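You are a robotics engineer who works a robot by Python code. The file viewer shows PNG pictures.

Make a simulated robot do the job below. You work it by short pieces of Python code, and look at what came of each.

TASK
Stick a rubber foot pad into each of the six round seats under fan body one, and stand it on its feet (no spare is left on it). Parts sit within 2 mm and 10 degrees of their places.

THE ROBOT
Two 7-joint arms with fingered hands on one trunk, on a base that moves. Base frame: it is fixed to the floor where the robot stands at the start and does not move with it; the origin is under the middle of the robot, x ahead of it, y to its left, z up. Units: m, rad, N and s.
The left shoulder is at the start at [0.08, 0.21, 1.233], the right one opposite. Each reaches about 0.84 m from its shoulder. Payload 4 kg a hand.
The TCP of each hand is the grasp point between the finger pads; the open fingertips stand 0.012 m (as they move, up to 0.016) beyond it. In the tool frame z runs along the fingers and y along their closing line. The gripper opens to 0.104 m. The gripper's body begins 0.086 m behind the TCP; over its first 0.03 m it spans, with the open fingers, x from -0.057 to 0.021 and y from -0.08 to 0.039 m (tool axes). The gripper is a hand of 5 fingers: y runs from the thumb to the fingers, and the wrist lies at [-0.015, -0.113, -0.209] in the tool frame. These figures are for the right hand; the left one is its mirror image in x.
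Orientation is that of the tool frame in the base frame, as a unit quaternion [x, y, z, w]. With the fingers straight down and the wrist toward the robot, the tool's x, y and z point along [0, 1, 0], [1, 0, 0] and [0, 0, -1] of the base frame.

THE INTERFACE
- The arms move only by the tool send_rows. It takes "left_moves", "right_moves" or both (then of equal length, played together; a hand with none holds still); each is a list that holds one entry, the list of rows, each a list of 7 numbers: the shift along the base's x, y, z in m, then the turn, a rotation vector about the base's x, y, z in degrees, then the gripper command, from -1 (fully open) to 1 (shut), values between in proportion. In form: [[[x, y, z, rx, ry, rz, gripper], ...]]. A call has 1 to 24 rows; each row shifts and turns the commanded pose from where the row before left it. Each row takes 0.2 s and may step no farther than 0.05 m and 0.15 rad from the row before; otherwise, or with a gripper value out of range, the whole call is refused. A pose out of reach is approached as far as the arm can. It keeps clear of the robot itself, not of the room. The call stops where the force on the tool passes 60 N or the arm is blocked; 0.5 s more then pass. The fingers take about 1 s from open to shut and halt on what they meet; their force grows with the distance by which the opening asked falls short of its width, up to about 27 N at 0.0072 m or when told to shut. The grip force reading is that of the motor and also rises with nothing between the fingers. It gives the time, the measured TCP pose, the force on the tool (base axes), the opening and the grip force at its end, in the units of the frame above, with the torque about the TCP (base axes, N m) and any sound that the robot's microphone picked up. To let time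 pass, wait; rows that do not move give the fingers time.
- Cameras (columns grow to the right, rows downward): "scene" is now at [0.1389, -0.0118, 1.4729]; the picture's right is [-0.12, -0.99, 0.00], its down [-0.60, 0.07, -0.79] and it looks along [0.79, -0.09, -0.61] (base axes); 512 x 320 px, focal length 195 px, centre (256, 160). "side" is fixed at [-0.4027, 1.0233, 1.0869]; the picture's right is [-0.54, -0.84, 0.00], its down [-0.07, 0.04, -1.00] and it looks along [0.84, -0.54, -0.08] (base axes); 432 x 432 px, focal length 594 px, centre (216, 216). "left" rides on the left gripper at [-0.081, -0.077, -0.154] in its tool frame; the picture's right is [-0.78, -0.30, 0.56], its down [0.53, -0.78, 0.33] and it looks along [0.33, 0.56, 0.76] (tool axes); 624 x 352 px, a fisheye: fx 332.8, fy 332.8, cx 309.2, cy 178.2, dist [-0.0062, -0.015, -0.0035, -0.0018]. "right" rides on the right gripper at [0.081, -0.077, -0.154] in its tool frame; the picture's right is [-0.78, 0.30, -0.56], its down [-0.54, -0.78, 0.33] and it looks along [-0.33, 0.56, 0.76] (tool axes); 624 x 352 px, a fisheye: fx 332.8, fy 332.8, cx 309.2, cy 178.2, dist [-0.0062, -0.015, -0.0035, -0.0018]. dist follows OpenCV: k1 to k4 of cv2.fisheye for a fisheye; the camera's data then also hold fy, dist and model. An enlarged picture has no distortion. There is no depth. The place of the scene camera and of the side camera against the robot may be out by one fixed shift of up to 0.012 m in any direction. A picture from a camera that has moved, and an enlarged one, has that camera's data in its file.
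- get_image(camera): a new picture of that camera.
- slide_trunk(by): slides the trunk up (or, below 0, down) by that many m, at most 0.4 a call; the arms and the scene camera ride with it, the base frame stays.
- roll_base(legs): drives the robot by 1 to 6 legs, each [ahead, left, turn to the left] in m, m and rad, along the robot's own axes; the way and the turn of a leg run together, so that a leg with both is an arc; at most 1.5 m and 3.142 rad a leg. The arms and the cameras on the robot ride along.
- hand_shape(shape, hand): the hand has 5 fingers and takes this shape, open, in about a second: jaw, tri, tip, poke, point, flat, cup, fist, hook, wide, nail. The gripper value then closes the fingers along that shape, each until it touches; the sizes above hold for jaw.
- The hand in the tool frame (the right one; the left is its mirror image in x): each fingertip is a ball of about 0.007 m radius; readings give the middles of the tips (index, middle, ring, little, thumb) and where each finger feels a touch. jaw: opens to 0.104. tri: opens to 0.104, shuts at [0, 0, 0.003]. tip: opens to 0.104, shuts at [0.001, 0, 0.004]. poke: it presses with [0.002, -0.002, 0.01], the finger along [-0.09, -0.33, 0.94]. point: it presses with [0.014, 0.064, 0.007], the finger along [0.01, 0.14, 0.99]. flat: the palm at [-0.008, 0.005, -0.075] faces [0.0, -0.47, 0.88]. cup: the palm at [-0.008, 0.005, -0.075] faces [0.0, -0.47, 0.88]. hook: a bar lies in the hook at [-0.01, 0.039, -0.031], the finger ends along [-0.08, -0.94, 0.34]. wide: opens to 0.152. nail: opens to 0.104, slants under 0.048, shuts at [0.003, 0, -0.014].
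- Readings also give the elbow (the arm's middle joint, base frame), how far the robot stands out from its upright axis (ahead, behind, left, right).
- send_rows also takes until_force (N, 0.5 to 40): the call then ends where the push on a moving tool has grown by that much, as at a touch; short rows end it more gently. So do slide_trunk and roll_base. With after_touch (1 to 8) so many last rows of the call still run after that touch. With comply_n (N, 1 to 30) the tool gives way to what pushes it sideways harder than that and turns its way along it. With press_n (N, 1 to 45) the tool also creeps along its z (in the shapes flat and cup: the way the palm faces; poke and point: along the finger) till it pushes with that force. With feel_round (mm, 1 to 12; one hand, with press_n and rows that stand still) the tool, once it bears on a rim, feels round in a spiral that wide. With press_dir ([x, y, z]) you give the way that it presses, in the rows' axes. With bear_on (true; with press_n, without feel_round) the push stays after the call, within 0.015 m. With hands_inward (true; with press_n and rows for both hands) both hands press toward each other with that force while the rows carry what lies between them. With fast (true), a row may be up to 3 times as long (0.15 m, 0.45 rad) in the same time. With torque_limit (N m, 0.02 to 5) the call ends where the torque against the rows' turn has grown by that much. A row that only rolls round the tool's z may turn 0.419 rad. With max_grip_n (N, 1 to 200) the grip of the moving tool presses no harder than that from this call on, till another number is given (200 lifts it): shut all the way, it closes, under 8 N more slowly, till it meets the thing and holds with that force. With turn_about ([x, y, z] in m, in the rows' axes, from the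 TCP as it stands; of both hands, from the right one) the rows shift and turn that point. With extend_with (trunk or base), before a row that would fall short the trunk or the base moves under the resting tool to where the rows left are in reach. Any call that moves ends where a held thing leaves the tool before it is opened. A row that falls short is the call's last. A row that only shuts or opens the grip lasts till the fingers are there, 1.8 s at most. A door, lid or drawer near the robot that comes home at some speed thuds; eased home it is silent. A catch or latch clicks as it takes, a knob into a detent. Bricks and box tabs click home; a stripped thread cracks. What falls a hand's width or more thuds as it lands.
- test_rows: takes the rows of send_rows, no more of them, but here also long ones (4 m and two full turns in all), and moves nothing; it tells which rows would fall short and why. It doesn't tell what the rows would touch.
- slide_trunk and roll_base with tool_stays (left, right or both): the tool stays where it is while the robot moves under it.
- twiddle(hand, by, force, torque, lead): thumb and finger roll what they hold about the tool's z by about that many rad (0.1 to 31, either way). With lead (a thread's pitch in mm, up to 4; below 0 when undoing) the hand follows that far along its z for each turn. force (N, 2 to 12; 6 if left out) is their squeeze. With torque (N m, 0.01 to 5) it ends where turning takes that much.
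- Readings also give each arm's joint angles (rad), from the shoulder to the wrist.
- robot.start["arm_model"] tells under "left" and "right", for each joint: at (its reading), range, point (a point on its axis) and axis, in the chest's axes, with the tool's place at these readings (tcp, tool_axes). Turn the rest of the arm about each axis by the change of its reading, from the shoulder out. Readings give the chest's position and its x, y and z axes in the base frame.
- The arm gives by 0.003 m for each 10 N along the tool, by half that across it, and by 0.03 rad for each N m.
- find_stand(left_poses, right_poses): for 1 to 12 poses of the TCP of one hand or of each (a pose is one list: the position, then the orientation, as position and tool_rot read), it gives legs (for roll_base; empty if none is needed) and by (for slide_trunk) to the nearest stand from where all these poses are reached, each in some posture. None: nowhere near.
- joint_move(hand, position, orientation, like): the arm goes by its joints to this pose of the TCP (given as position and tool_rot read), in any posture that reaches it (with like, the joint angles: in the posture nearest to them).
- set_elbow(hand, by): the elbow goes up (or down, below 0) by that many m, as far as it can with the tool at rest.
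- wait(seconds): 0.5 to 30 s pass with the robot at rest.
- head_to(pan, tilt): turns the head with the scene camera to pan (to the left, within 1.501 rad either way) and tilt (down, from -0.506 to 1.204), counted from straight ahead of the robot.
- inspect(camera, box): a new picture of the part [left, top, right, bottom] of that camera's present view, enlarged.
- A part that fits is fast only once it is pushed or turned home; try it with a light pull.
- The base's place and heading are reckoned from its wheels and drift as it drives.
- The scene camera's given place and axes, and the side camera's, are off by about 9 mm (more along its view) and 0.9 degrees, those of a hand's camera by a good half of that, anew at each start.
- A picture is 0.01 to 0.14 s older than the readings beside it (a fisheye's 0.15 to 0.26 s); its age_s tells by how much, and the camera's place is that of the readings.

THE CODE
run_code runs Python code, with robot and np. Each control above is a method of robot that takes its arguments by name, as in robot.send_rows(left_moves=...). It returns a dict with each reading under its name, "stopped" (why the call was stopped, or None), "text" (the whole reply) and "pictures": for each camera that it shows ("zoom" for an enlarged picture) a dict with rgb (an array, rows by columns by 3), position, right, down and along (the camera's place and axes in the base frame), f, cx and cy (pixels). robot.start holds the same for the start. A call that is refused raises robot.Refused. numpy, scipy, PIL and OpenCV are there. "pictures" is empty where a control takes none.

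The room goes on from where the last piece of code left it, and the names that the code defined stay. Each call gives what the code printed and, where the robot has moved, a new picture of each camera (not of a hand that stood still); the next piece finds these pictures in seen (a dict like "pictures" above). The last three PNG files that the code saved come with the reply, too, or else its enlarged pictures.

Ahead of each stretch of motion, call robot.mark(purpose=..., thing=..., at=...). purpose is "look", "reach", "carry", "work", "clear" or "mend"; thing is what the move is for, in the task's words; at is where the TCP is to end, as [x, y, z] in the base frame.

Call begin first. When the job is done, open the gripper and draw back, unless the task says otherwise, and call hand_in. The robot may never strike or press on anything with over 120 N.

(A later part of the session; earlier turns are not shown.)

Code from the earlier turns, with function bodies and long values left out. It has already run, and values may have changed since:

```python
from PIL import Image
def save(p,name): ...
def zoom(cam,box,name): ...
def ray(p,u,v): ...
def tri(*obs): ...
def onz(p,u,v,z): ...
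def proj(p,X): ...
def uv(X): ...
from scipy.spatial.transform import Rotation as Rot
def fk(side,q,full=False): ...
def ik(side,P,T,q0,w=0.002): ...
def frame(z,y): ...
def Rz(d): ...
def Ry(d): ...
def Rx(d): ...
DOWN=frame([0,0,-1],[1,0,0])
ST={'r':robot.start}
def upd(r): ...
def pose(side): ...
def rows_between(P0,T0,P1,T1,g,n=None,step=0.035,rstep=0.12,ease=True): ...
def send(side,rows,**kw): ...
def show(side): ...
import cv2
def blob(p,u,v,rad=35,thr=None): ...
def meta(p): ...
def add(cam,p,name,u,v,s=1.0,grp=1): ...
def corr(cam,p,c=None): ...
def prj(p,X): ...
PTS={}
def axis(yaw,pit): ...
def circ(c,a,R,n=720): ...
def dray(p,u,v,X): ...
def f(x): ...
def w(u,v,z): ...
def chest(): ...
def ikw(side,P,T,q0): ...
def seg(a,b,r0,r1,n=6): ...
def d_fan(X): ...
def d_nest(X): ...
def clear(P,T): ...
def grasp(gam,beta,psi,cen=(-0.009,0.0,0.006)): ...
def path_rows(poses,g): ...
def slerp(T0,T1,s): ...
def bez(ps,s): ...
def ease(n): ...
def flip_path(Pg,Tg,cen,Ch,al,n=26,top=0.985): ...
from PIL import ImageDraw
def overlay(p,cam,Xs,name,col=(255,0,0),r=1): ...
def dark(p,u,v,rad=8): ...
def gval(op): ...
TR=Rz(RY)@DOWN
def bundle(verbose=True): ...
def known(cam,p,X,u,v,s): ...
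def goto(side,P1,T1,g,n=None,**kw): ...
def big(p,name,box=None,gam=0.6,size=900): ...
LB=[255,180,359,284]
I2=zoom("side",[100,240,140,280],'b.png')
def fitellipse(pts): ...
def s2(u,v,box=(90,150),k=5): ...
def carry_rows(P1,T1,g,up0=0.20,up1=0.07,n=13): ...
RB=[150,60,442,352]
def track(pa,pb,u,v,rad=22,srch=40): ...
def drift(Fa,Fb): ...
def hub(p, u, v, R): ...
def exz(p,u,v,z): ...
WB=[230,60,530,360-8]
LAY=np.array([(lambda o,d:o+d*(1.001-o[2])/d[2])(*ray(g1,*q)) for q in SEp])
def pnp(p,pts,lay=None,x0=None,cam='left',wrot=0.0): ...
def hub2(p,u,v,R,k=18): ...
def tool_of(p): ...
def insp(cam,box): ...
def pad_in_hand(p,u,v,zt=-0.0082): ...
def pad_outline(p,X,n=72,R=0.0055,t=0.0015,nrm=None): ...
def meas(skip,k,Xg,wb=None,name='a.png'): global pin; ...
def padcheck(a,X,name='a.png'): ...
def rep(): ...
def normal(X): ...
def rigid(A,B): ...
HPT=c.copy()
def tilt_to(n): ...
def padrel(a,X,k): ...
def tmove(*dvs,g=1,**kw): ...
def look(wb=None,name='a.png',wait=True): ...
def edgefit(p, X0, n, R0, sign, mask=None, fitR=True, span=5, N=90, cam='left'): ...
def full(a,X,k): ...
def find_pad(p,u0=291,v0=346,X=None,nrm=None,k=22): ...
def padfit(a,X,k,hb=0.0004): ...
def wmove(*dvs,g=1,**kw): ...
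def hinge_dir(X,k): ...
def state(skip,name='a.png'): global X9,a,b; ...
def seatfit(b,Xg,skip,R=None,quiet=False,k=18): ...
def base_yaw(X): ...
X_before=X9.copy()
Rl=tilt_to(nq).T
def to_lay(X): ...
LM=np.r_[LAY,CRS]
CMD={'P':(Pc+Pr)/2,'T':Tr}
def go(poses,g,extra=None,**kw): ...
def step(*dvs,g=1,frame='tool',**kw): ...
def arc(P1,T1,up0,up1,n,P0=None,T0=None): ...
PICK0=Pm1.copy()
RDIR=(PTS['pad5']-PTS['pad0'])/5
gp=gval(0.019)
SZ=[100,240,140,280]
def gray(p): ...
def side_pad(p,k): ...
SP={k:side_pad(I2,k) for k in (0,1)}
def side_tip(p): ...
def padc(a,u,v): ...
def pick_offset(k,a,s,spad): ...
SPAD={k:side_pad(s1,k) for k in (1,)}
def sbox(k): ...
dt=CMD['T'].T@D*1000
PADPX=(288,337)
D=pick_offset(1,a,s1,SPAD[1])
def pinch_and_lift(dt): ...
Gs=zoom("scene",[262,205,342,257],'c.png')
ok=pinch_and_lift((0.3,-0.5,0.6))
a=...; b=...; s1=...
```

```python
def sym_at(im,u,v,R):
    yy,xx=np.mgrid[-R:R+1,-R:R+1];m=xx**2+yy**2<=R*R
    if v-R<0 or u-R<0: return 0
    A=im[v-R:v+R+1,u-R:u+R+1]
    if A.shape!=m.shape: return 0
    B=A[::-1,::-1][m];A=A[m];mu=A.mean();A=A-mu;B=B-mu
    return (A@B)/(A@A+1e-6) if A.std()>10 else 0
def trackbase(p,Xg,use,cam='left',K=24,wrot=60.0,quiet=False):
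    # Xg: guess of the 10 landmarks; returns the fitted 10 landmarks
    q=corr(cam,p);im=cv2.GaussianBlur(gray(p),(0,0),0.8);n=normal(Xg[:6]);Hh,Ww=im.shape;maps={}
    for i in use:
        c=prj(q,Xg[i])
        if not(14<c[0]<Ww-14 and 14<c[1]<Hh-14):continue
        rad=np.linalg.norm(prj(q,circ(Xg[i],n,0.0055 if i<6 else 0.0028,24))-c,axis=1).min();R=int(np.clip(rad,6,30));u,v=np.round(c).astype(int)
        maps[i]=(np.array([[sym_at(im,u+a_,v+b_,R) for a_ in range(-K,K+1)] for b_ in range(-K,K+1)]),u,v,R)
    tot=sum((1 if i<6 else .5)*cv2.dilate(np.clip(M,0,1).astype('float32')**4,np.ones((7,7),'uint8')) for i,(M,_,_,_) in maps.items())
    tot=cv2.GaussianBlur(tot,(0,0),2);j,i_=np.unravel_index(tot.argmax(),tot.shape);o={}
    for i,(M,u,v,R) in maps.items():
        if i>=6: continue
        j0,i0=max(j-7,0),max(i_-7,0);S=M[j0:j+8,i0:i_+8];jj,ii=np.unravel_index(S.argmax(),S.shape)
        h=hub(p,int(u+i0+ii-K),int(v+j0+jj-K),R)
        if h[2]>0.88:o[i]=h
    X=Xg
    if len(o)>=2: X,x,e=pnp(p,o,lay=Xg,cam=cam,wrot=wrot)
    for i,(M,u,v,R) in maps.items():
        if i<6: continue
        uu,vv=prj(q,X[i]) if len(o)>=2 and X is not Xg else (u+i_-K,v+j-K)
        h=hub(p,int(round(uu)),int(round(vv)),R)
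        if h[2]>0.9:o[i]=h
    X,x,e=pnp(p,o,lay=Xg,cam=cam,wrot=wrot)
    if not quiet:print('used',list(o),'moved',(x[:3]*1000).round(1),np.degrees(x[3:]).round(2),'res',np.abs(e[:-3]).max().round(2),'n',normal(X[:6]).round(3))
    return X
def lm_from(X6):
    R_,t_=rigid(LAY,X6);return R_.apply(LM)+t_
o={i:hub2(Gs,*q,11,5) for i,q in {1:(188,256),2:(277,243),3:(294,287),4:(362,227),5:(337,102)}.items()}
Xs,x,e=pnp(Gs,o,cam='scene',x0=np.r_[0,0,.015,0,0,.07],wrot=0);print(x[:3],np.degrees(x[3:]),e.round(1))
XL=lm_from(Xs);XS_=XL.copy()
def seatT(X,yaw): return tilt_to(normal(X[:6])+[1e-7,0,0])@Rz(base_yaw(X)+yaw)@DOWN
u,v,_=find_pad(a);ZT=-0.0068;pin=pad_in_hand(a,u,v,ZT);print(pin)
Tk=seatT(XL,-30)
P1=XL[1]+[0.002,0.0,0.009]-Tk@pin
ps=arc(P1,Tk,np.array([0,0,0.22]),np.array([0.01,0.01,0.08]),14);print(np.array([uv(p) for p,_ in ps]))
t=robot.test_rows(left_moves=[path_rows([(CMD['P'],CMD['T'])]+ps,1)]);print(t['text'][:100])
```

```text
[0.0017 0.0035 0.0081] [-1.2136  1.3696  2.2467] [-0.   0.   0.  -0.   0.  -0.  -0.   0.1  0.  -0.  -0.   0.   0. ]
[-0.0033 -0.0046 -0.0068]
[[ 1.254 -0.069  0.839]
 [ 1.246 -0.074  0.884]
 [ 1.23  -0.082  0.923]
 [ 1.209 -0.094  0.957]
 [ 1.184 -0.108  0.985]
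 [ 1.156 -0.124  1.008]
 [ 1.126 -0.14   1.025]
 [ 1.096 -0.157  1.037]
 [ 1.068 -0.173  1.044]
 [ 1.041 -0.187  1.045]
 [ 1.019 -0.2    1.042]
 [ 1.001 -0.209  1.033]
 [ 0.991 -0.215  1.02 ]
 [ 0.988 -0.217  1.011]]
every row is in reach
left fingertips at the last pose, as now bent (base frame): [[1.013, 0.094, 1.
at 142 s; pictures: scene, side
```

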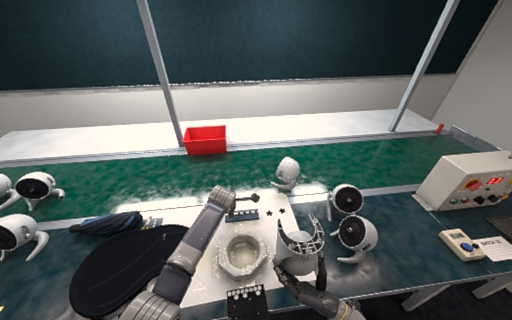

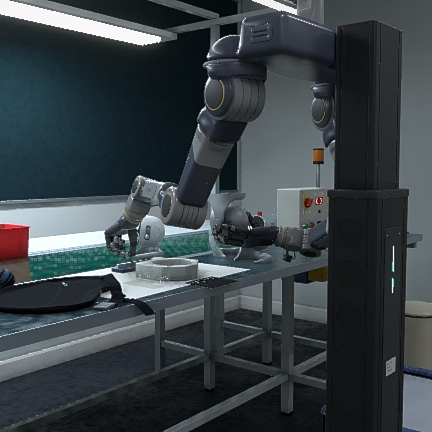

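```python
Xp=(X_before-HPT)@Rl.T+HPT+[0,0,0.015];print(Xp.mean(0),Xs.mean(0),normal(Xp),normal(Xs))
XL=lm_from(Xp*0.5+Xs*0.5+[0.001,0,0]);Tk=seatT(XL,-30)
P1=XL[1]+[0,0,0.011]-Tk@pin
robot.mark(purpose="carry",thing="rubber foot pad",at=list(map(float,P1-[0,0,0.009])))
ps=arc(P1,Tk,np.array([0,0,0.24]),np.array([0.01,0.01,0.08]),14)
r=go(ps,1)
WB2=[240,60,500,340]
def place_meas(k,use,name='a.png',wb=WB2):
    global XL,pin,a,b
    a,b=look(wb=wb,name=name);XL=trackbase(b,XL,use)
    P,T=tool_of(a);u,v,sc=find_pad(a,300,346);n=normal(XL[:6])
    Y=P+T@pad_in_hand(a,u,v,ZT)
    C2,_,e2=edgefit(a,Y-T[:,2]*.00075,-T[:,2],0.0055,1,mask=lambda d:d[0]<-0.33*d[1] and d[1]<3,span=3,fitR=False)
    C3,_,e3=edgefit(a,Y+T[:,2]*.00075,-T[:,2],0.0055,1,mask=lambda d:d[0]>-0.33*d[1] and d[1]<15,span=3,fitR=False)
    pin=T.T@((C2+C3)/2-P)
    d=T.T@(XL[k]+n*0.00115-P)-pin
    im=Image.open(name);dr_=ImageDraw.Draw(im)
    for x,y in pad_outline(a,P+T@pin,nrm=-T[:,2]+1e-6)[::3]:dr_.point((x,y),fill=(255,0,0))
    for x,y in prj(corr('left',a),circ(XL[k]+n*.0004,n+1e-7,0.00627,40)):dr_.point((x,y),fill=(0,255,0))
    im.save(name)
    print('need mm',(d*1000).round(2),'pad px',(float(u),float(v),sc),'top-bot',(T.T@(C2-C3)*1000).round(2)[:2],'n in tool',(T.T@n).round(3),'F',ST['r'].get('left_mean force'))
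    return d*1000
d=place_meas(1,[2,3,4,5,6,7,8,9]);save(b,'b.png')
```

```text
[1.0298 0.066  1.0139] [1.0276 0.0684 1.0091] [ 0.0021 -0.0005  1.    ] [0.0235 0.0216 0.9995]
used [2, 3, 4, 5, 6, 7, 8] moved [-0.  -0.6  1.8] [ 0.07 -0.19  0.35] res 0.16 n [0.009 0.009 1.   ]
need mm [ 2.28 -1.03 10.27] pad px (305.5, 346.0, 0.86) top-bot [-0.06 -0.14] n in tool [-0.01   0.001 -1.   ] F [0.34, 0.06, -0.19]
at 145 s; pictures: scene, left, side, a.png, b.png
```

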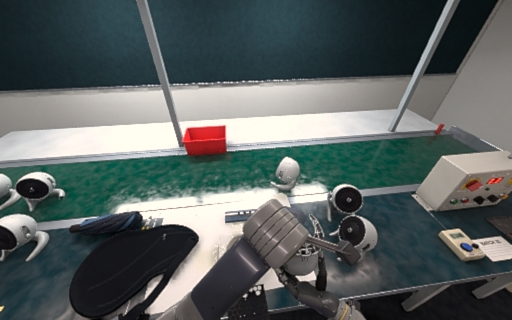

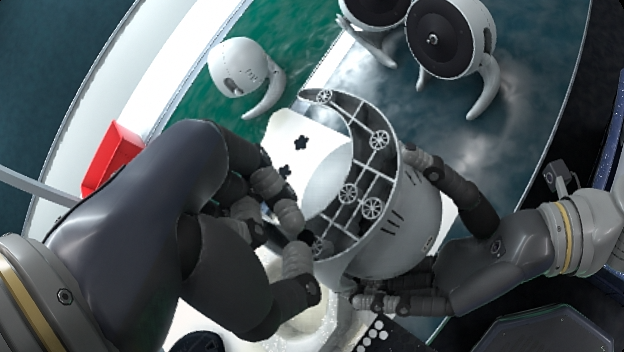

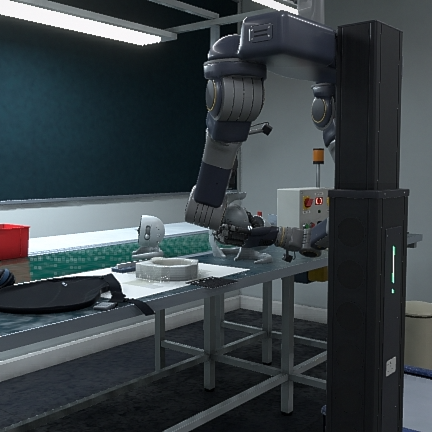

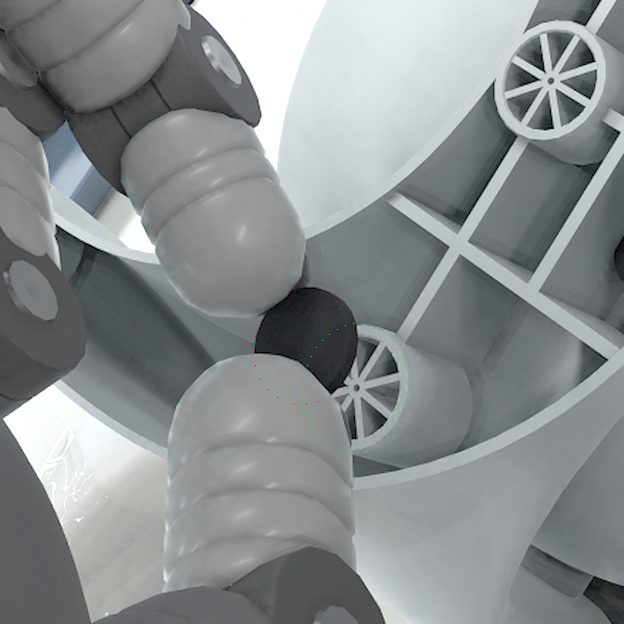

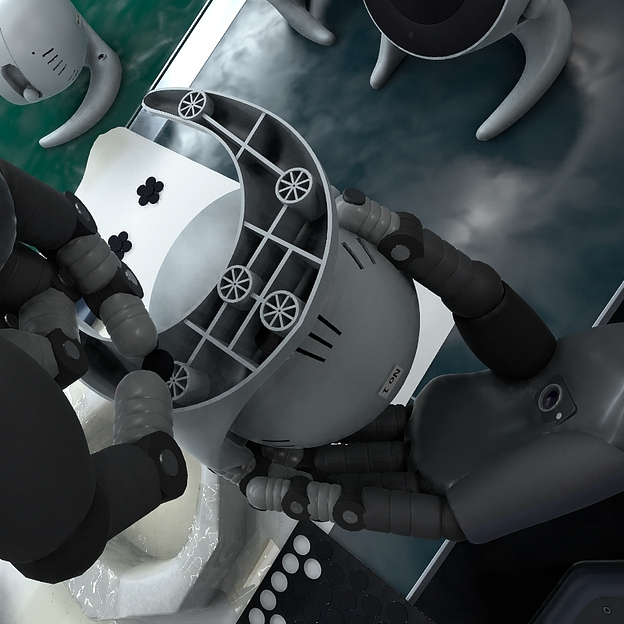

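```python
r=step((d[0],d[1],5.0),(0,0,d[2]-5.0-1.3))
d=place_meas(1,[2,3,4,5,6,7,8,9])
```

```text
used [2, 3, 4, 5, 6, 7, 8] moved [ 2.2 -0.5 -0.7] [0.36 0.39 0.33] res 0.23 n [0.016 0.003 1.   ]
need mm [-1.76  3.34  1.39] pad px (307.0, 345.5, 0.77) top-bot [-0.13 -0.11] n in tool [-0.014  0.009 -1.   ] F [-0.09, -0.06, 0.22]
at 147 s; pictures: scene, left, side, a.png
```

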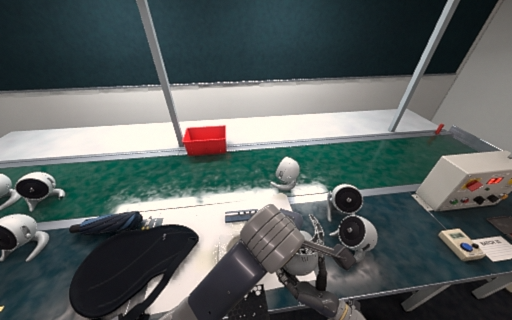

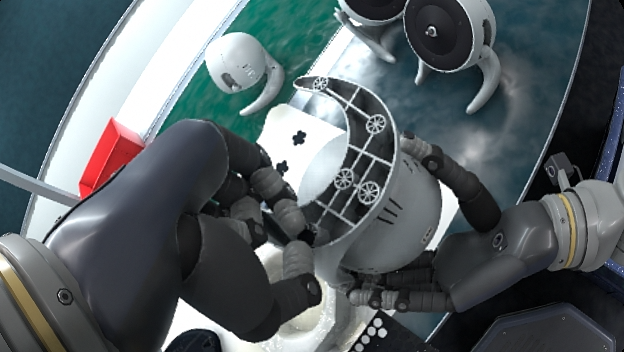

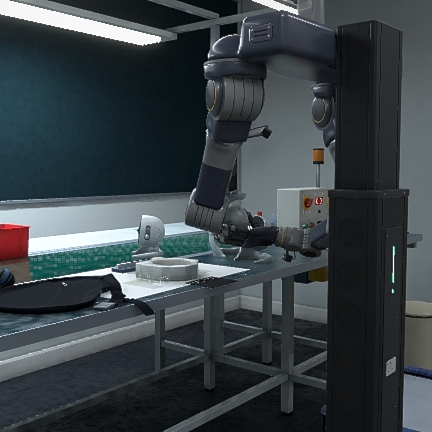

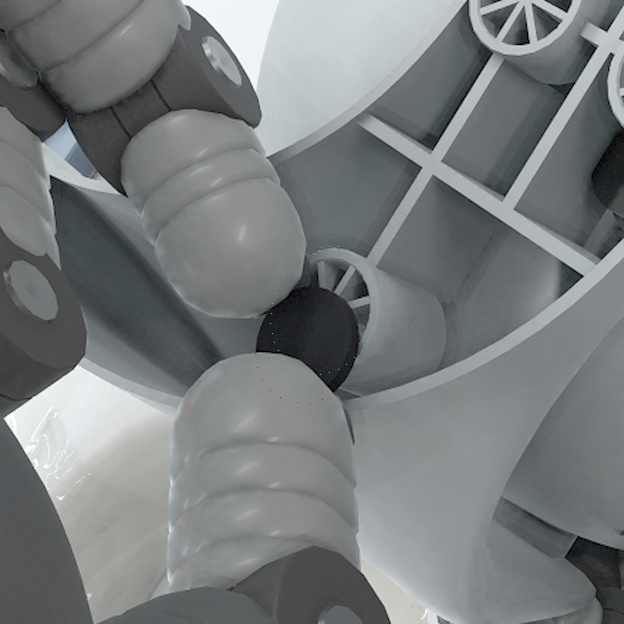

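```python
Fa=insp("right",RB);Gs2=insp("scene",[262,205,342,257])
print(tool_of(a)[0]-CMD['P'],pose('left')[0]-CMD['P'],np.degrees(Rot.from_matrix(tool_of(a)[1]@CMD['T'].T).as_rotvec()))
r=step((d[0]*.8,d[1]*.8,0))
d=place_meas(1,[2,3,4,5,6,7,8,9])
Fb=insp("right",RB);print(track(Fa,Fb,301,385),track(Fa,Fb,155,518),track(Fa,Fb,450,90))
print(tool_of(a)[0]-CMD['P'],pose('left')[0]-CMD['P'],np.degrees(Rot.from_matrix(tool_of(a)[1]@CMD['T'].T).as_rotvec()))
```

```text
[-0.0004 -0.0013  0.0019] [-0.0012  0.0006  0.0014] [-0.4619 -0.2114 -0.3242]
used [2, 3, 4, 5, 6, 7, 8] moved [-1.1  0.3  0.1] [ 0.15 -0.02  0.07] res 0.16 n [0.016 0.001 1.   ]
need mm [-0.5   0.49  0.79] pad px (306.5, 345.5, 0.7) top-bot [-0.11 -0.15] n in tool [-0.016  0.009 -1.   ] F [0.04, 0.13, 0.06]
[-0.64  0.61  0.98] [0.88 0.69 0.99] [-0.01 -0.32  1.  ]
[-0.0014 -0.001   0.0015] [-0.0031 -0.0006 -0.0003] [-0.4384 -0.1628 -0.3919]
at 148 s; pictures: scene, side, a.png
```

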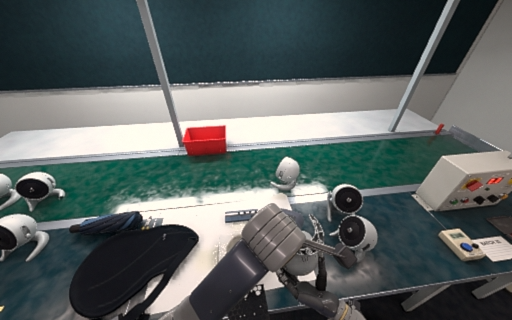

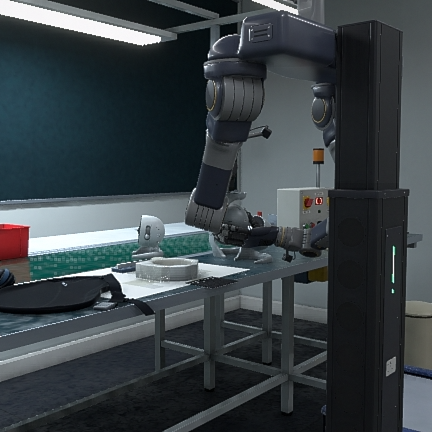

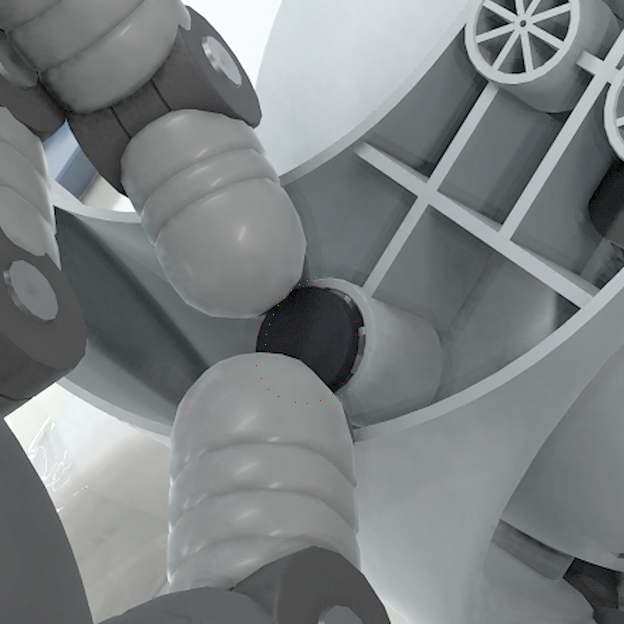

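```python
gr=gval(0.015)
def release(k,use,wb=WB2):
    global a,b,XL
    r=step((0,0,0),g=gval(0.009));r=step((0,0,0),(0,0,-3),(0,0,-4),g=gr)
    a,b=look(wb=wb);XL=trackbase(b,XL,use);return padfit(a,XL[:6],k)
r=step((-0.4,0.4,0.4))
d=place_meas(1,[2,3,4,5,6,7,8,9],name='b.png')
if np.hypot(*d[:2])<0.7 and d[2]<1.0: off,st=release(1,[2,3,4,5,6,7,8,9])
```

```text
used [2, 3, 4, 5, 6, 7, 8] moved [ 0.3 -0.3 -0.4] [0.11 0.07 0.02] res 0.13 n [ 0.017 -0.001  1.   ]
need mm [-0.53  0.47  0.67] pad px (306.0, 345.5, 0.69) top-bot [-0.1  -0.15] n in tool [-0.018  0.01  -1.   ] F [-0.18, 1.13, 1.02]
at 149 s; pictures: scene, side, b.png
```

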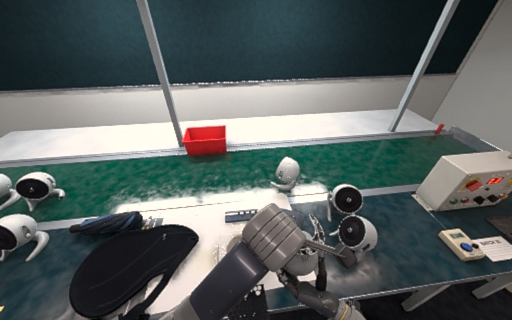

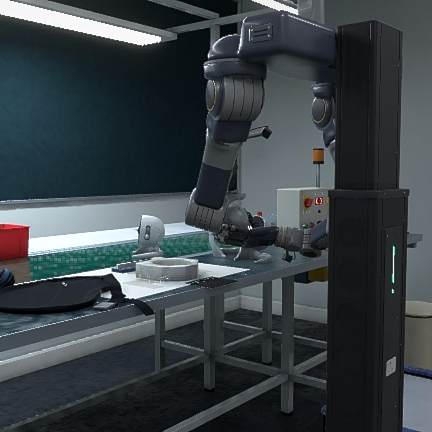

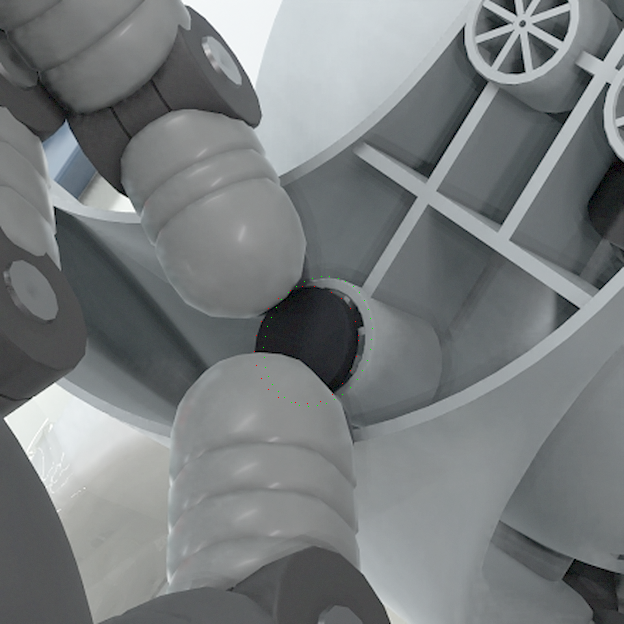

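```python
r=step((-0.2,-0.1,-0.8))
d=place_meas(1,[2,3,4,5,6,7,8,9],name='b.png')
if np.hypot(d[0]-0.2,d[1]-0.2)<0.8 and d[2]<1.6: off,st=release(1,[2,3,4,5,6,7,8,9])
```

```text
used [2, 3, 4, 5, 6, 7, 8] moved [-0.6  0.1  0.8] [ 0.05 -0.14 -0.06] res 0.17 n [ 0.014 -0.002  1.   ]
need mm [-0.55  0.41  0.6 ] pad px (306.5, 346.0, 0.7) top-bot [-0.06 -0.17] n in tool [-0.019  0.008 -1.   ] F [-0.02, 0.76, -0.53]
used [2, 3, 4, 5, 6, 7, 8] moved [ 0.6  0.7 -0.3] [-0.04  0.15 -0.1 ] res 0.14 n [ 0.017 -0.002  1.   ]
pad-seat [-0.52  0.27] (top [-0.59  0.25] bot [-0.45  0.29] coarse [-0.56  0.29] ) seat in tool [-2.7 -4.4  2.9] tilt 0.98 px (352.9, 358.2)
at 153 s; pictures: scene, left, side, b.png, a.png
```

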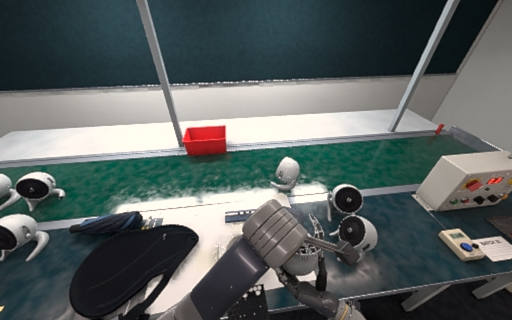

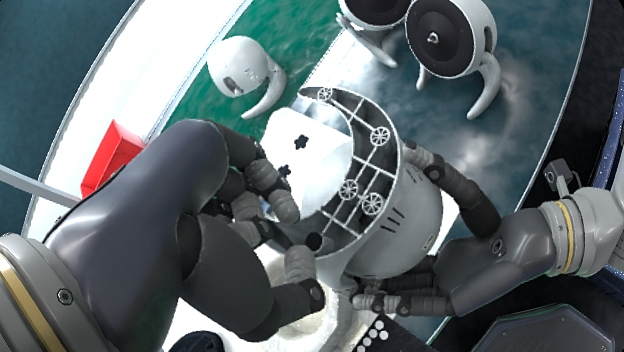

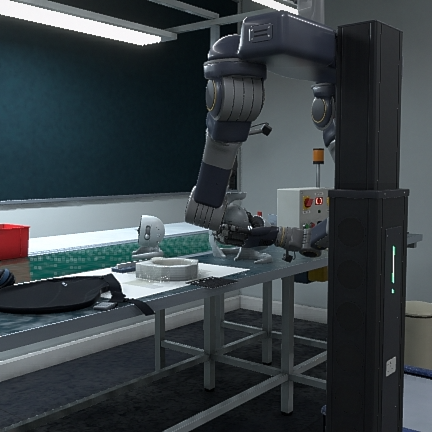

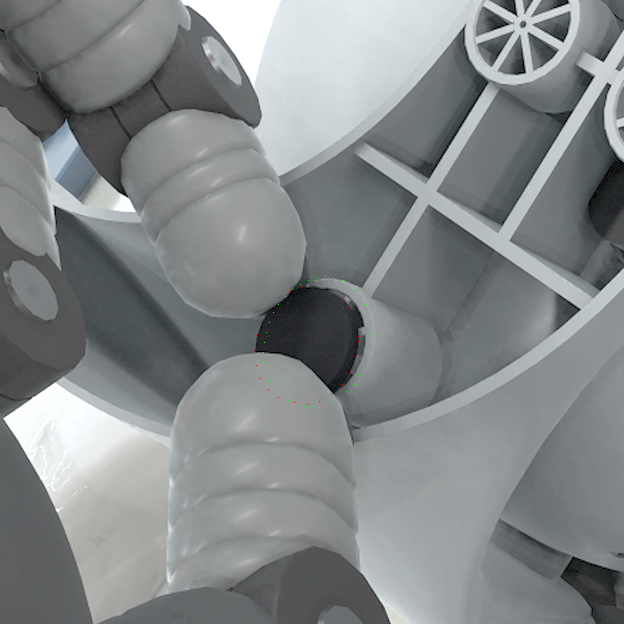

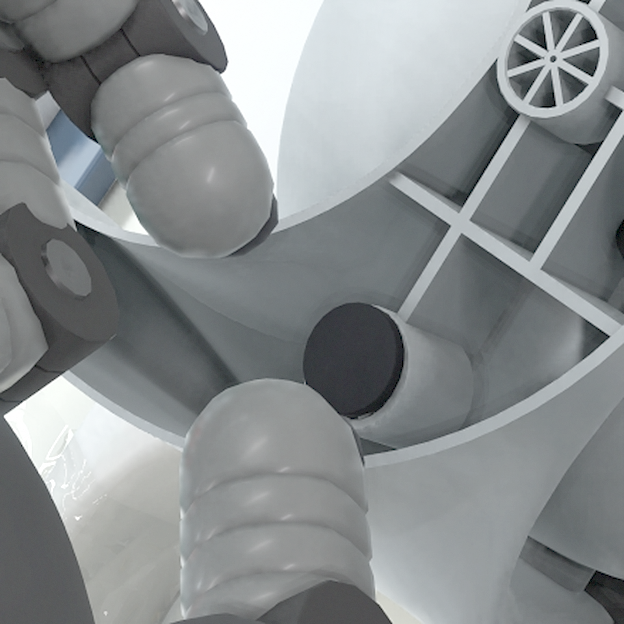

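```python
PICKC=PICK0+RDIR+[0,0,0.005]+TR@np.array([1.1,2.5,5.3])*0.001   # commanded pose of the last good pick (pad 1)
PICKK=1
def to_rail(k):
    global a,b,s1,PADPX
    P1=PICKC+RDIR*(k-PICKK)+[0,0,0.0012]
    robot.mark(purpose="reach",thing="rubber foot pad",at=list(map(float,P1)))
    ps=arc(P1,TR,np.array([0.01,0.005,0.08]),np.array([0,0,0.25]),15)
    rows=path_rows([(CMD['P'],CMD['T'])]+ps,gp)
    t=robot.test_rows(left_moves=[rows]);assert 'every row' in t['text'],t['text']
    go(ps,gp)
    return pick_look(k)
def pick_look(k):
    global a,b,s1,PADPX
    a,b=look();s1=insp("side",sbox(k));big(s1,'b.png',(170,130,410,310),size=960)
    im=cv2.GaussianBlur(gray(a),(0,0),14)[290:390,250:340];j,i=np.unravel_index(im.argmin(),im.shape);PADPX=(250+i,290+j)
    sp=prj(corr('side',s1),PTS['pad%d'%k])+SPD
    return CMD['T'].T@pick_offset(k,a,s1,sp)*1000
s0=insp("side",[108,240,148,280]);dd_=[]
for k in (2,3,4,5):
    try:
        v=side_pad(s0,k)-prj(corr('side',s0),PTS['pad%d'%k]);print(k,v.round(2));dd_.append(v)
    except Exception as ex_: print(k,ex_)
print(SP[0]-prj(corr('side',I2),PTS['pad0']),SP[1]-prj(corr('side',I2),PTS['pad1']))
big(s0,'c.png')
```

```text
2 [-1.31  0.61]
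3 [-0.76  0.47]
4 [-1.24 -0.58]
5 side_pad.<locals>.<lambda>() missing 1 required positional argument: 'c'
[-0.7811  0.7993] [-0.6905  1.2384]
at 153 s; pictures: c.png
```

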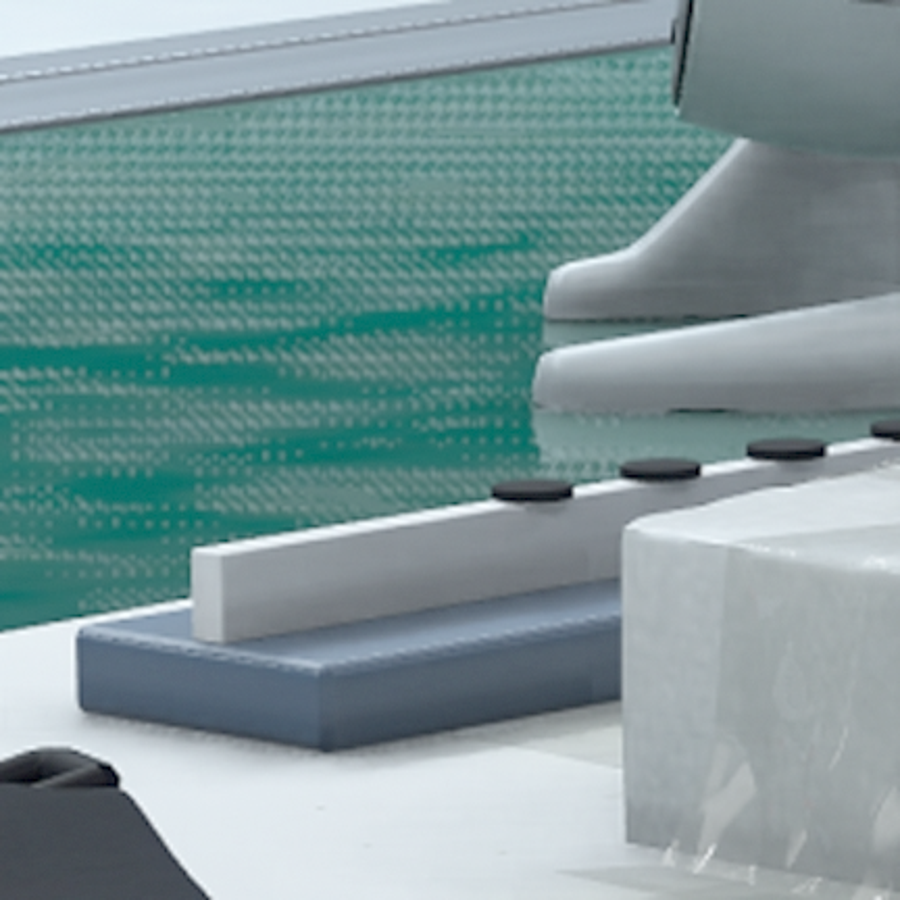

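```python
SPDK={}
for k in (2,3,4,5):
    s0=insp("side",sbox(k));SPDK[k]=side_pad(s0,k)
print(SPDK)
def pick_look(k):
    global a,b,s1,PADPX
    a,b=look();s1=insp("side",sbox(k));big(s1,'b.png',(170,130,410,310),size=960)
    im=cv2.GaussianBlur(gray(a),(0,0),14)[290:390,250:340];j,i=np.unravel_index(im.argmin(),im.shape);PADPX=(250+i,290+j)
    return CMD['T'].T@pick_offset(k,a,s1,SPDK[k])*1000
dt=to_rail(2)
```

```text
{2: array([275.9002, 235.3164]), 3: array([273.1648, 225.546 ]), 4: array([268.4617, 215.2611]), 5: array([262.6352, 205.2261])}
need mm (tool) [-0.93 -1.66 -0.35] res [-0.04 -0.06 -0.06 -0.25 -0.05] 0.86 (np.float64(296.0), np.float64(347.6))
at 157 s; pictures: scene, left, side, a.png, b.png
```

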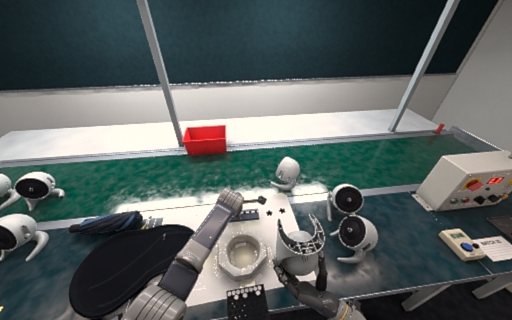

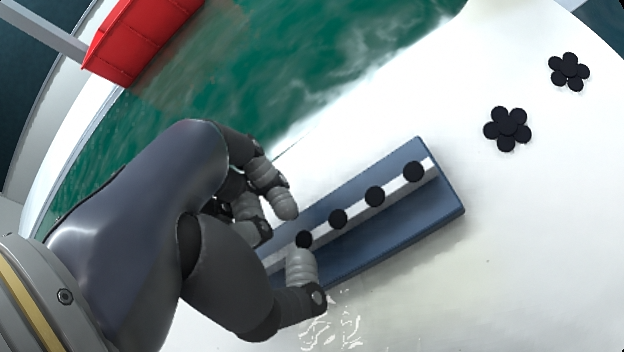

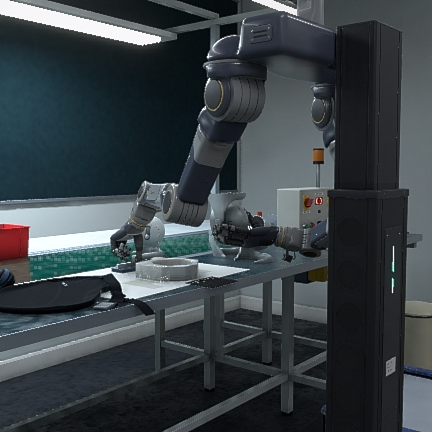

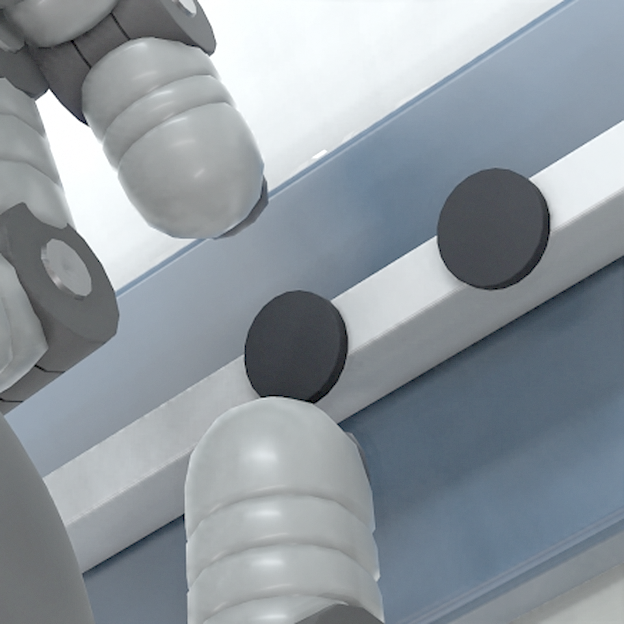

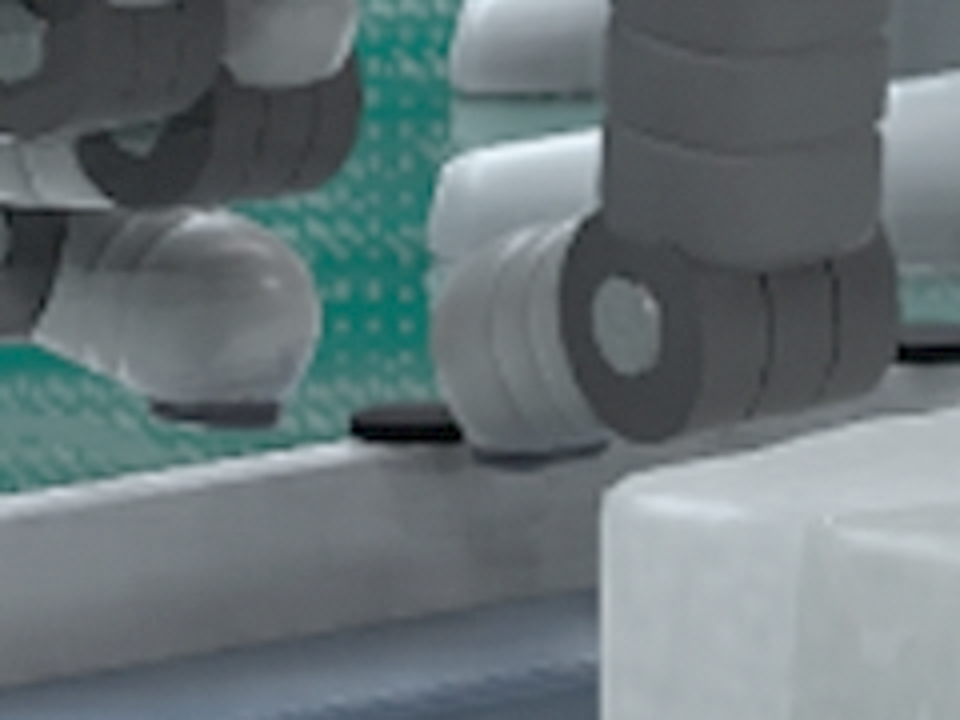

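```python
robot.mark(purpose='reach',thing='rubber foot pad',at=[float(x) for x in CMD['P']])
r=pinch_and_lift((-0.9,-1.5,-0.5))
print(r); show('left'); print(CMD)
a=insp('left',LB); big(a,'a.png') if False else None
```

```text
pinch 0.0008 [[-0.0041, 0.0058, -0.0072], None, None, None, [-0.002, -0.0038, -0.0078]]
False
left {'position': [1.2181, 0.3002, 0.8], 'tool_rot': [0.589, 0.808, -0.003, 0.0], 'wrist_force': [0.9, 1.5, 0.4], 'mean force': [0.35, 0.17, 0.21], 'ft_torque': [0.0, -0.05, -0.01], 'opening': 0.0008, 'grip_force': 4.0, 'shape': 'nail', 'fingertips': [[-0.0042, 0.01, -0.0129], [0.0077, -0.0041, -0.0488], [0.0259, -0.0071, -0.0553], [0.0369, -0.0092, -0.0619], [-0.0022, -0.0048, -0.015]], 'touch': [[-0.0041, 0.0058, -0.0072], None, None, None, [-0.002, -0.0038, -0.0078]], 'joint angles': [-0.265, 0.731, -0.307, 0.841, -0.14, -0.993, 0.602], 'elbow': [0.8066, 0.3394, 0.9956]}
{'P': array([1.2209, 0.2992, 0.7986]), 'T': array([[-0.3065,  0.9519, -0.    ],
       [ 0.9519,  0.3065, -0.    ],
       [-0.    ,  0.    , -1.    ]])}
at 159 s; pictures: scene, left, side, 508_zoom.png
```

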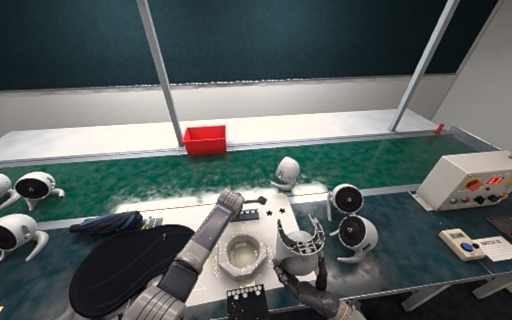

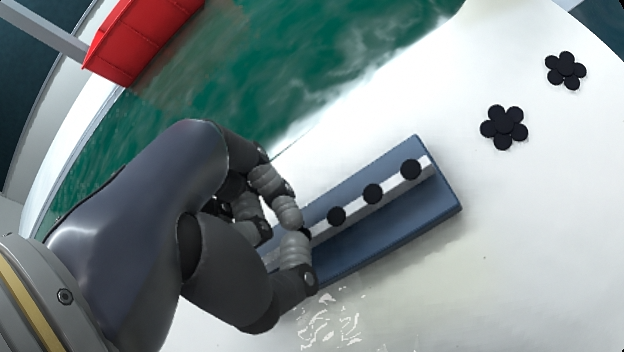

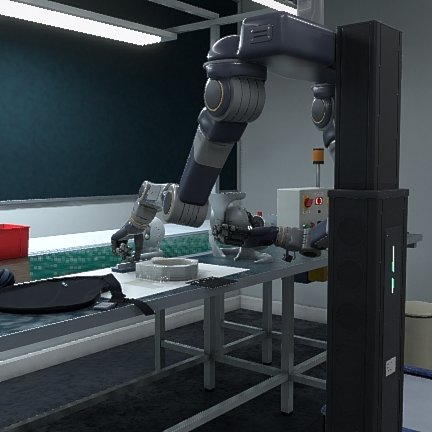

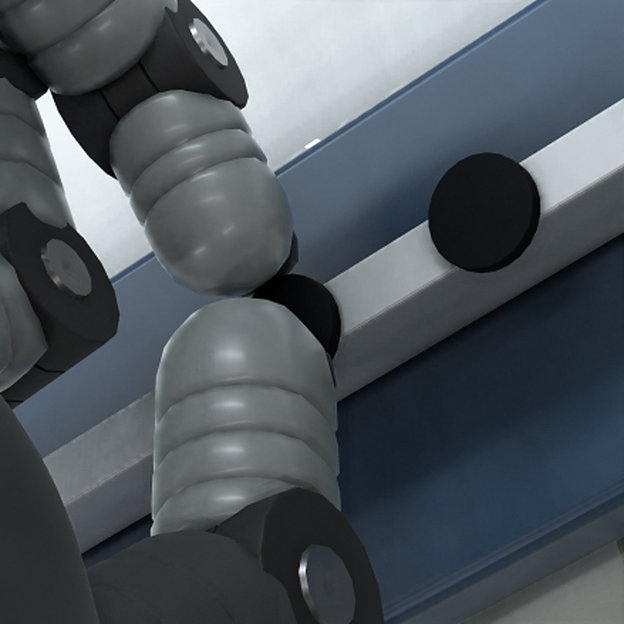

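```python
a=insp('left',[270,200,350,280]); big(a,'a.png',size=720,gam=0.6)
s1=insp('side',sbox if not callable(sbox) else sbox(np.array([1.22,0.3,0.805]))) if False else None
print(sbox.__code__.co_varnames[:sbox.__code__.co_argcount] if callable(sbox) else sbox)
import dis
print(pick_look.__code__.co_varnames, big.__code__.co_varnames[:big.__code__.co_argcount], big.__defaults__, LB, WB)
print(PADPX, SPDK)
dis.dis(pick_look)
```

```text
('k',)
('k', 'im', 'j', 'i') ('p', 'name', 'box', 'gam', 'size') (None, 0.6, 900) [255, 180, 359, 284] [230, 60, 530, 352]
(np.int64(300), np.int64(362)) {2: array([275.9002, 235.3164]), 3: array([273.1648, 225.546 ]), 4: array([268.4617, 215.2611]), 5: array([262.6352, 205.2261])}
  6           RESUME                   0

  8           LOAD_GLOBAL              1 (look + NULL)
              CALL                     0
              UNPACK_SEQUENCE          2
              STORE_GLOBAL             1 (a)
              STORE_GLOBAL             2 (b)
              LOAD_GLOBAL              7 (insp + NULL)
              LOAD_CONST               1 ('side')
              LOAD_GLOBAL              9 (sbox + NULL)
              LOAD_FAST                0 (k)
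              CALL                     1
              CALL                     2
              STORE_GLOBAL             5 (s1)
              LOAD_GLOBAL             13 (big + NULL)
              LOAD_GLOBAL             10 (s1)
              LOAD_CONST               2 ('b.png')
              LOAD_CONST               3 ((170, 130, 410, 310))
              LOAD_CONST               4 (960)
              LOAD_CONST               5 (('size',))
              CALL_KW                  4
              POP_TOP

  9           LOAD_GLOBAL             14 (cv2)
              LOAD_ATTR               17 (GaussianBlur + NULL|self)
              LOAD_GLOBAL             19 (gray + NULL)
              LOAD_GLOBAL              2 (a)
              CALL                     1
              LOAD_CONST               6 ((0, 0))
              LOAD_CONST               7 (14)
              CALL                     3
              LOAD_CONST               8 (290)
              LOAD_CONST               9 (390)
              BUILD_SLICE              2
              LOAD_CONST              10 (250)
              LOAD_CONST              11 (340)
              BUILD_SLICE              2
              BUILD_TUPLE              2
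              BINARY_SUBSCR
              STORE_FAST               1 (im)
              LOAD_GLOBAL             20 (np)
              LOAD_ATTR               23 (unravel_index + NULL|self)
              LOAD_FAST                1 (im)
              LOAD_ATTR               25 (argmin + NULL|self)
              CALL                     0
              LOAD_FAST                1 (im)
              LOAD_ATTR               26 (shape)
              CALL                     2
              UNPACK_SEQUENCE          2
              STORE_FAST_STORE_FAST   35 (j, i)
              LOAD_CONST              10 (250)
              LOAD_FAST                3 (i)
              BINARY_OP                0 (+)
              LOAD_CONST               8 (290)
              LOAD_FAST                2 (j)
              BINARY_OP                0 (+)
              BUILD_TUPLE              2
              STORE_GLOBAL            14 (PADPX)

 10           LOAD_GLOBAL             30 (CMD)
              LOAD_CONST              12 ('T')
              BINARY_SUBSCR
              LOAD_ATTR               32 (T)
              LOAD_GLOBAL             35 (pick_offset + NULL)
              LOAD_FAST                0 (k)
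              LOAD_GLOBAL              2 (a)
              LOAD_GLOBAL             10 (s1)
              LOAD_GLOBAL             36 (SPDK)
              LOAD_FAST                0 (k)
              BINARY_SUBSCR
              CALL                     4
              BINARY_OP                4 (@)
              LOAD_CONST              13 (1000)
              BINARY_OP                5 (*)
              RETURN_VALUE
at 159 s; pictures: a.png
```

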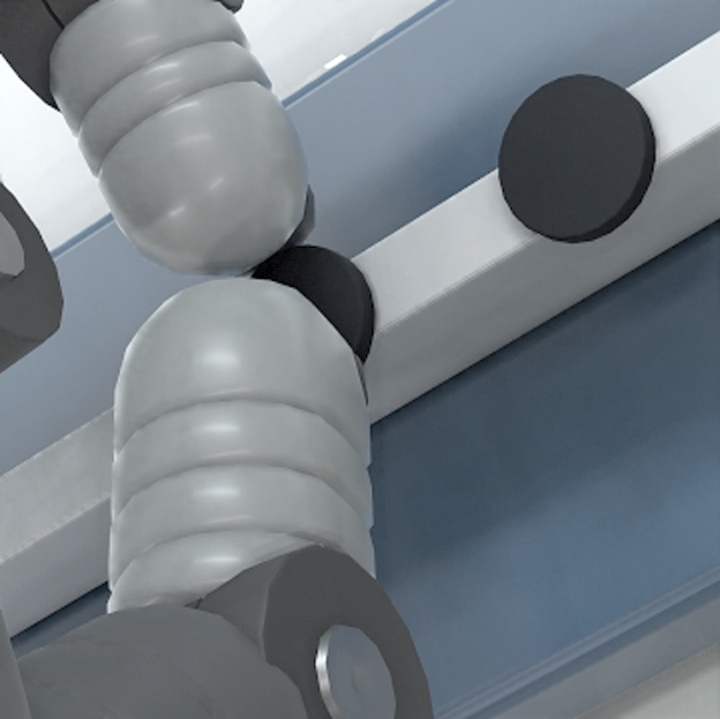

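```python
robot.mark(purpose='carry',thing='rubber foot pad',at=[float(x) for x in CMD['P']+[0,0,0.009]])
step((0,0,-3),(0,0,-6))
a,b=look()
show('left')
print(find_pad(a,288,338))
```

```text
left {'position': [1.2175, 0.2996, 0.8083], 'tool_rot': [0.589, 0.808, -0.003, 0.0], 'wrist_force': [0.0, 0.1, -0.5], 'mean force': [-0.16, -0.35, 0.41], 'ft_torque': [-0.04, 0.01, -0.01], 'opening': 0.0, 'grip_force': 3.8, 'shape': 'nail', 'fingertips': [[-0.004, 0.0057, -0.0148], [0.008, -0.0042, -0.055], [0.0256, -0.0051, -0.0625], [0.0375, -0.0071, -0.0672], [-0.0026, -0.0064, -0.0156]], 'joint angles': [-0.26, 0.733, -0.305, 0.873, -0.134, -1.023, 0.59], 'elbow': [0.8066, 0.3394, 0.9956]}
(np.float64(309.0), np.float64(342.0), 0.06)
at 161 s; pictures: scene, left, side, a.png
```

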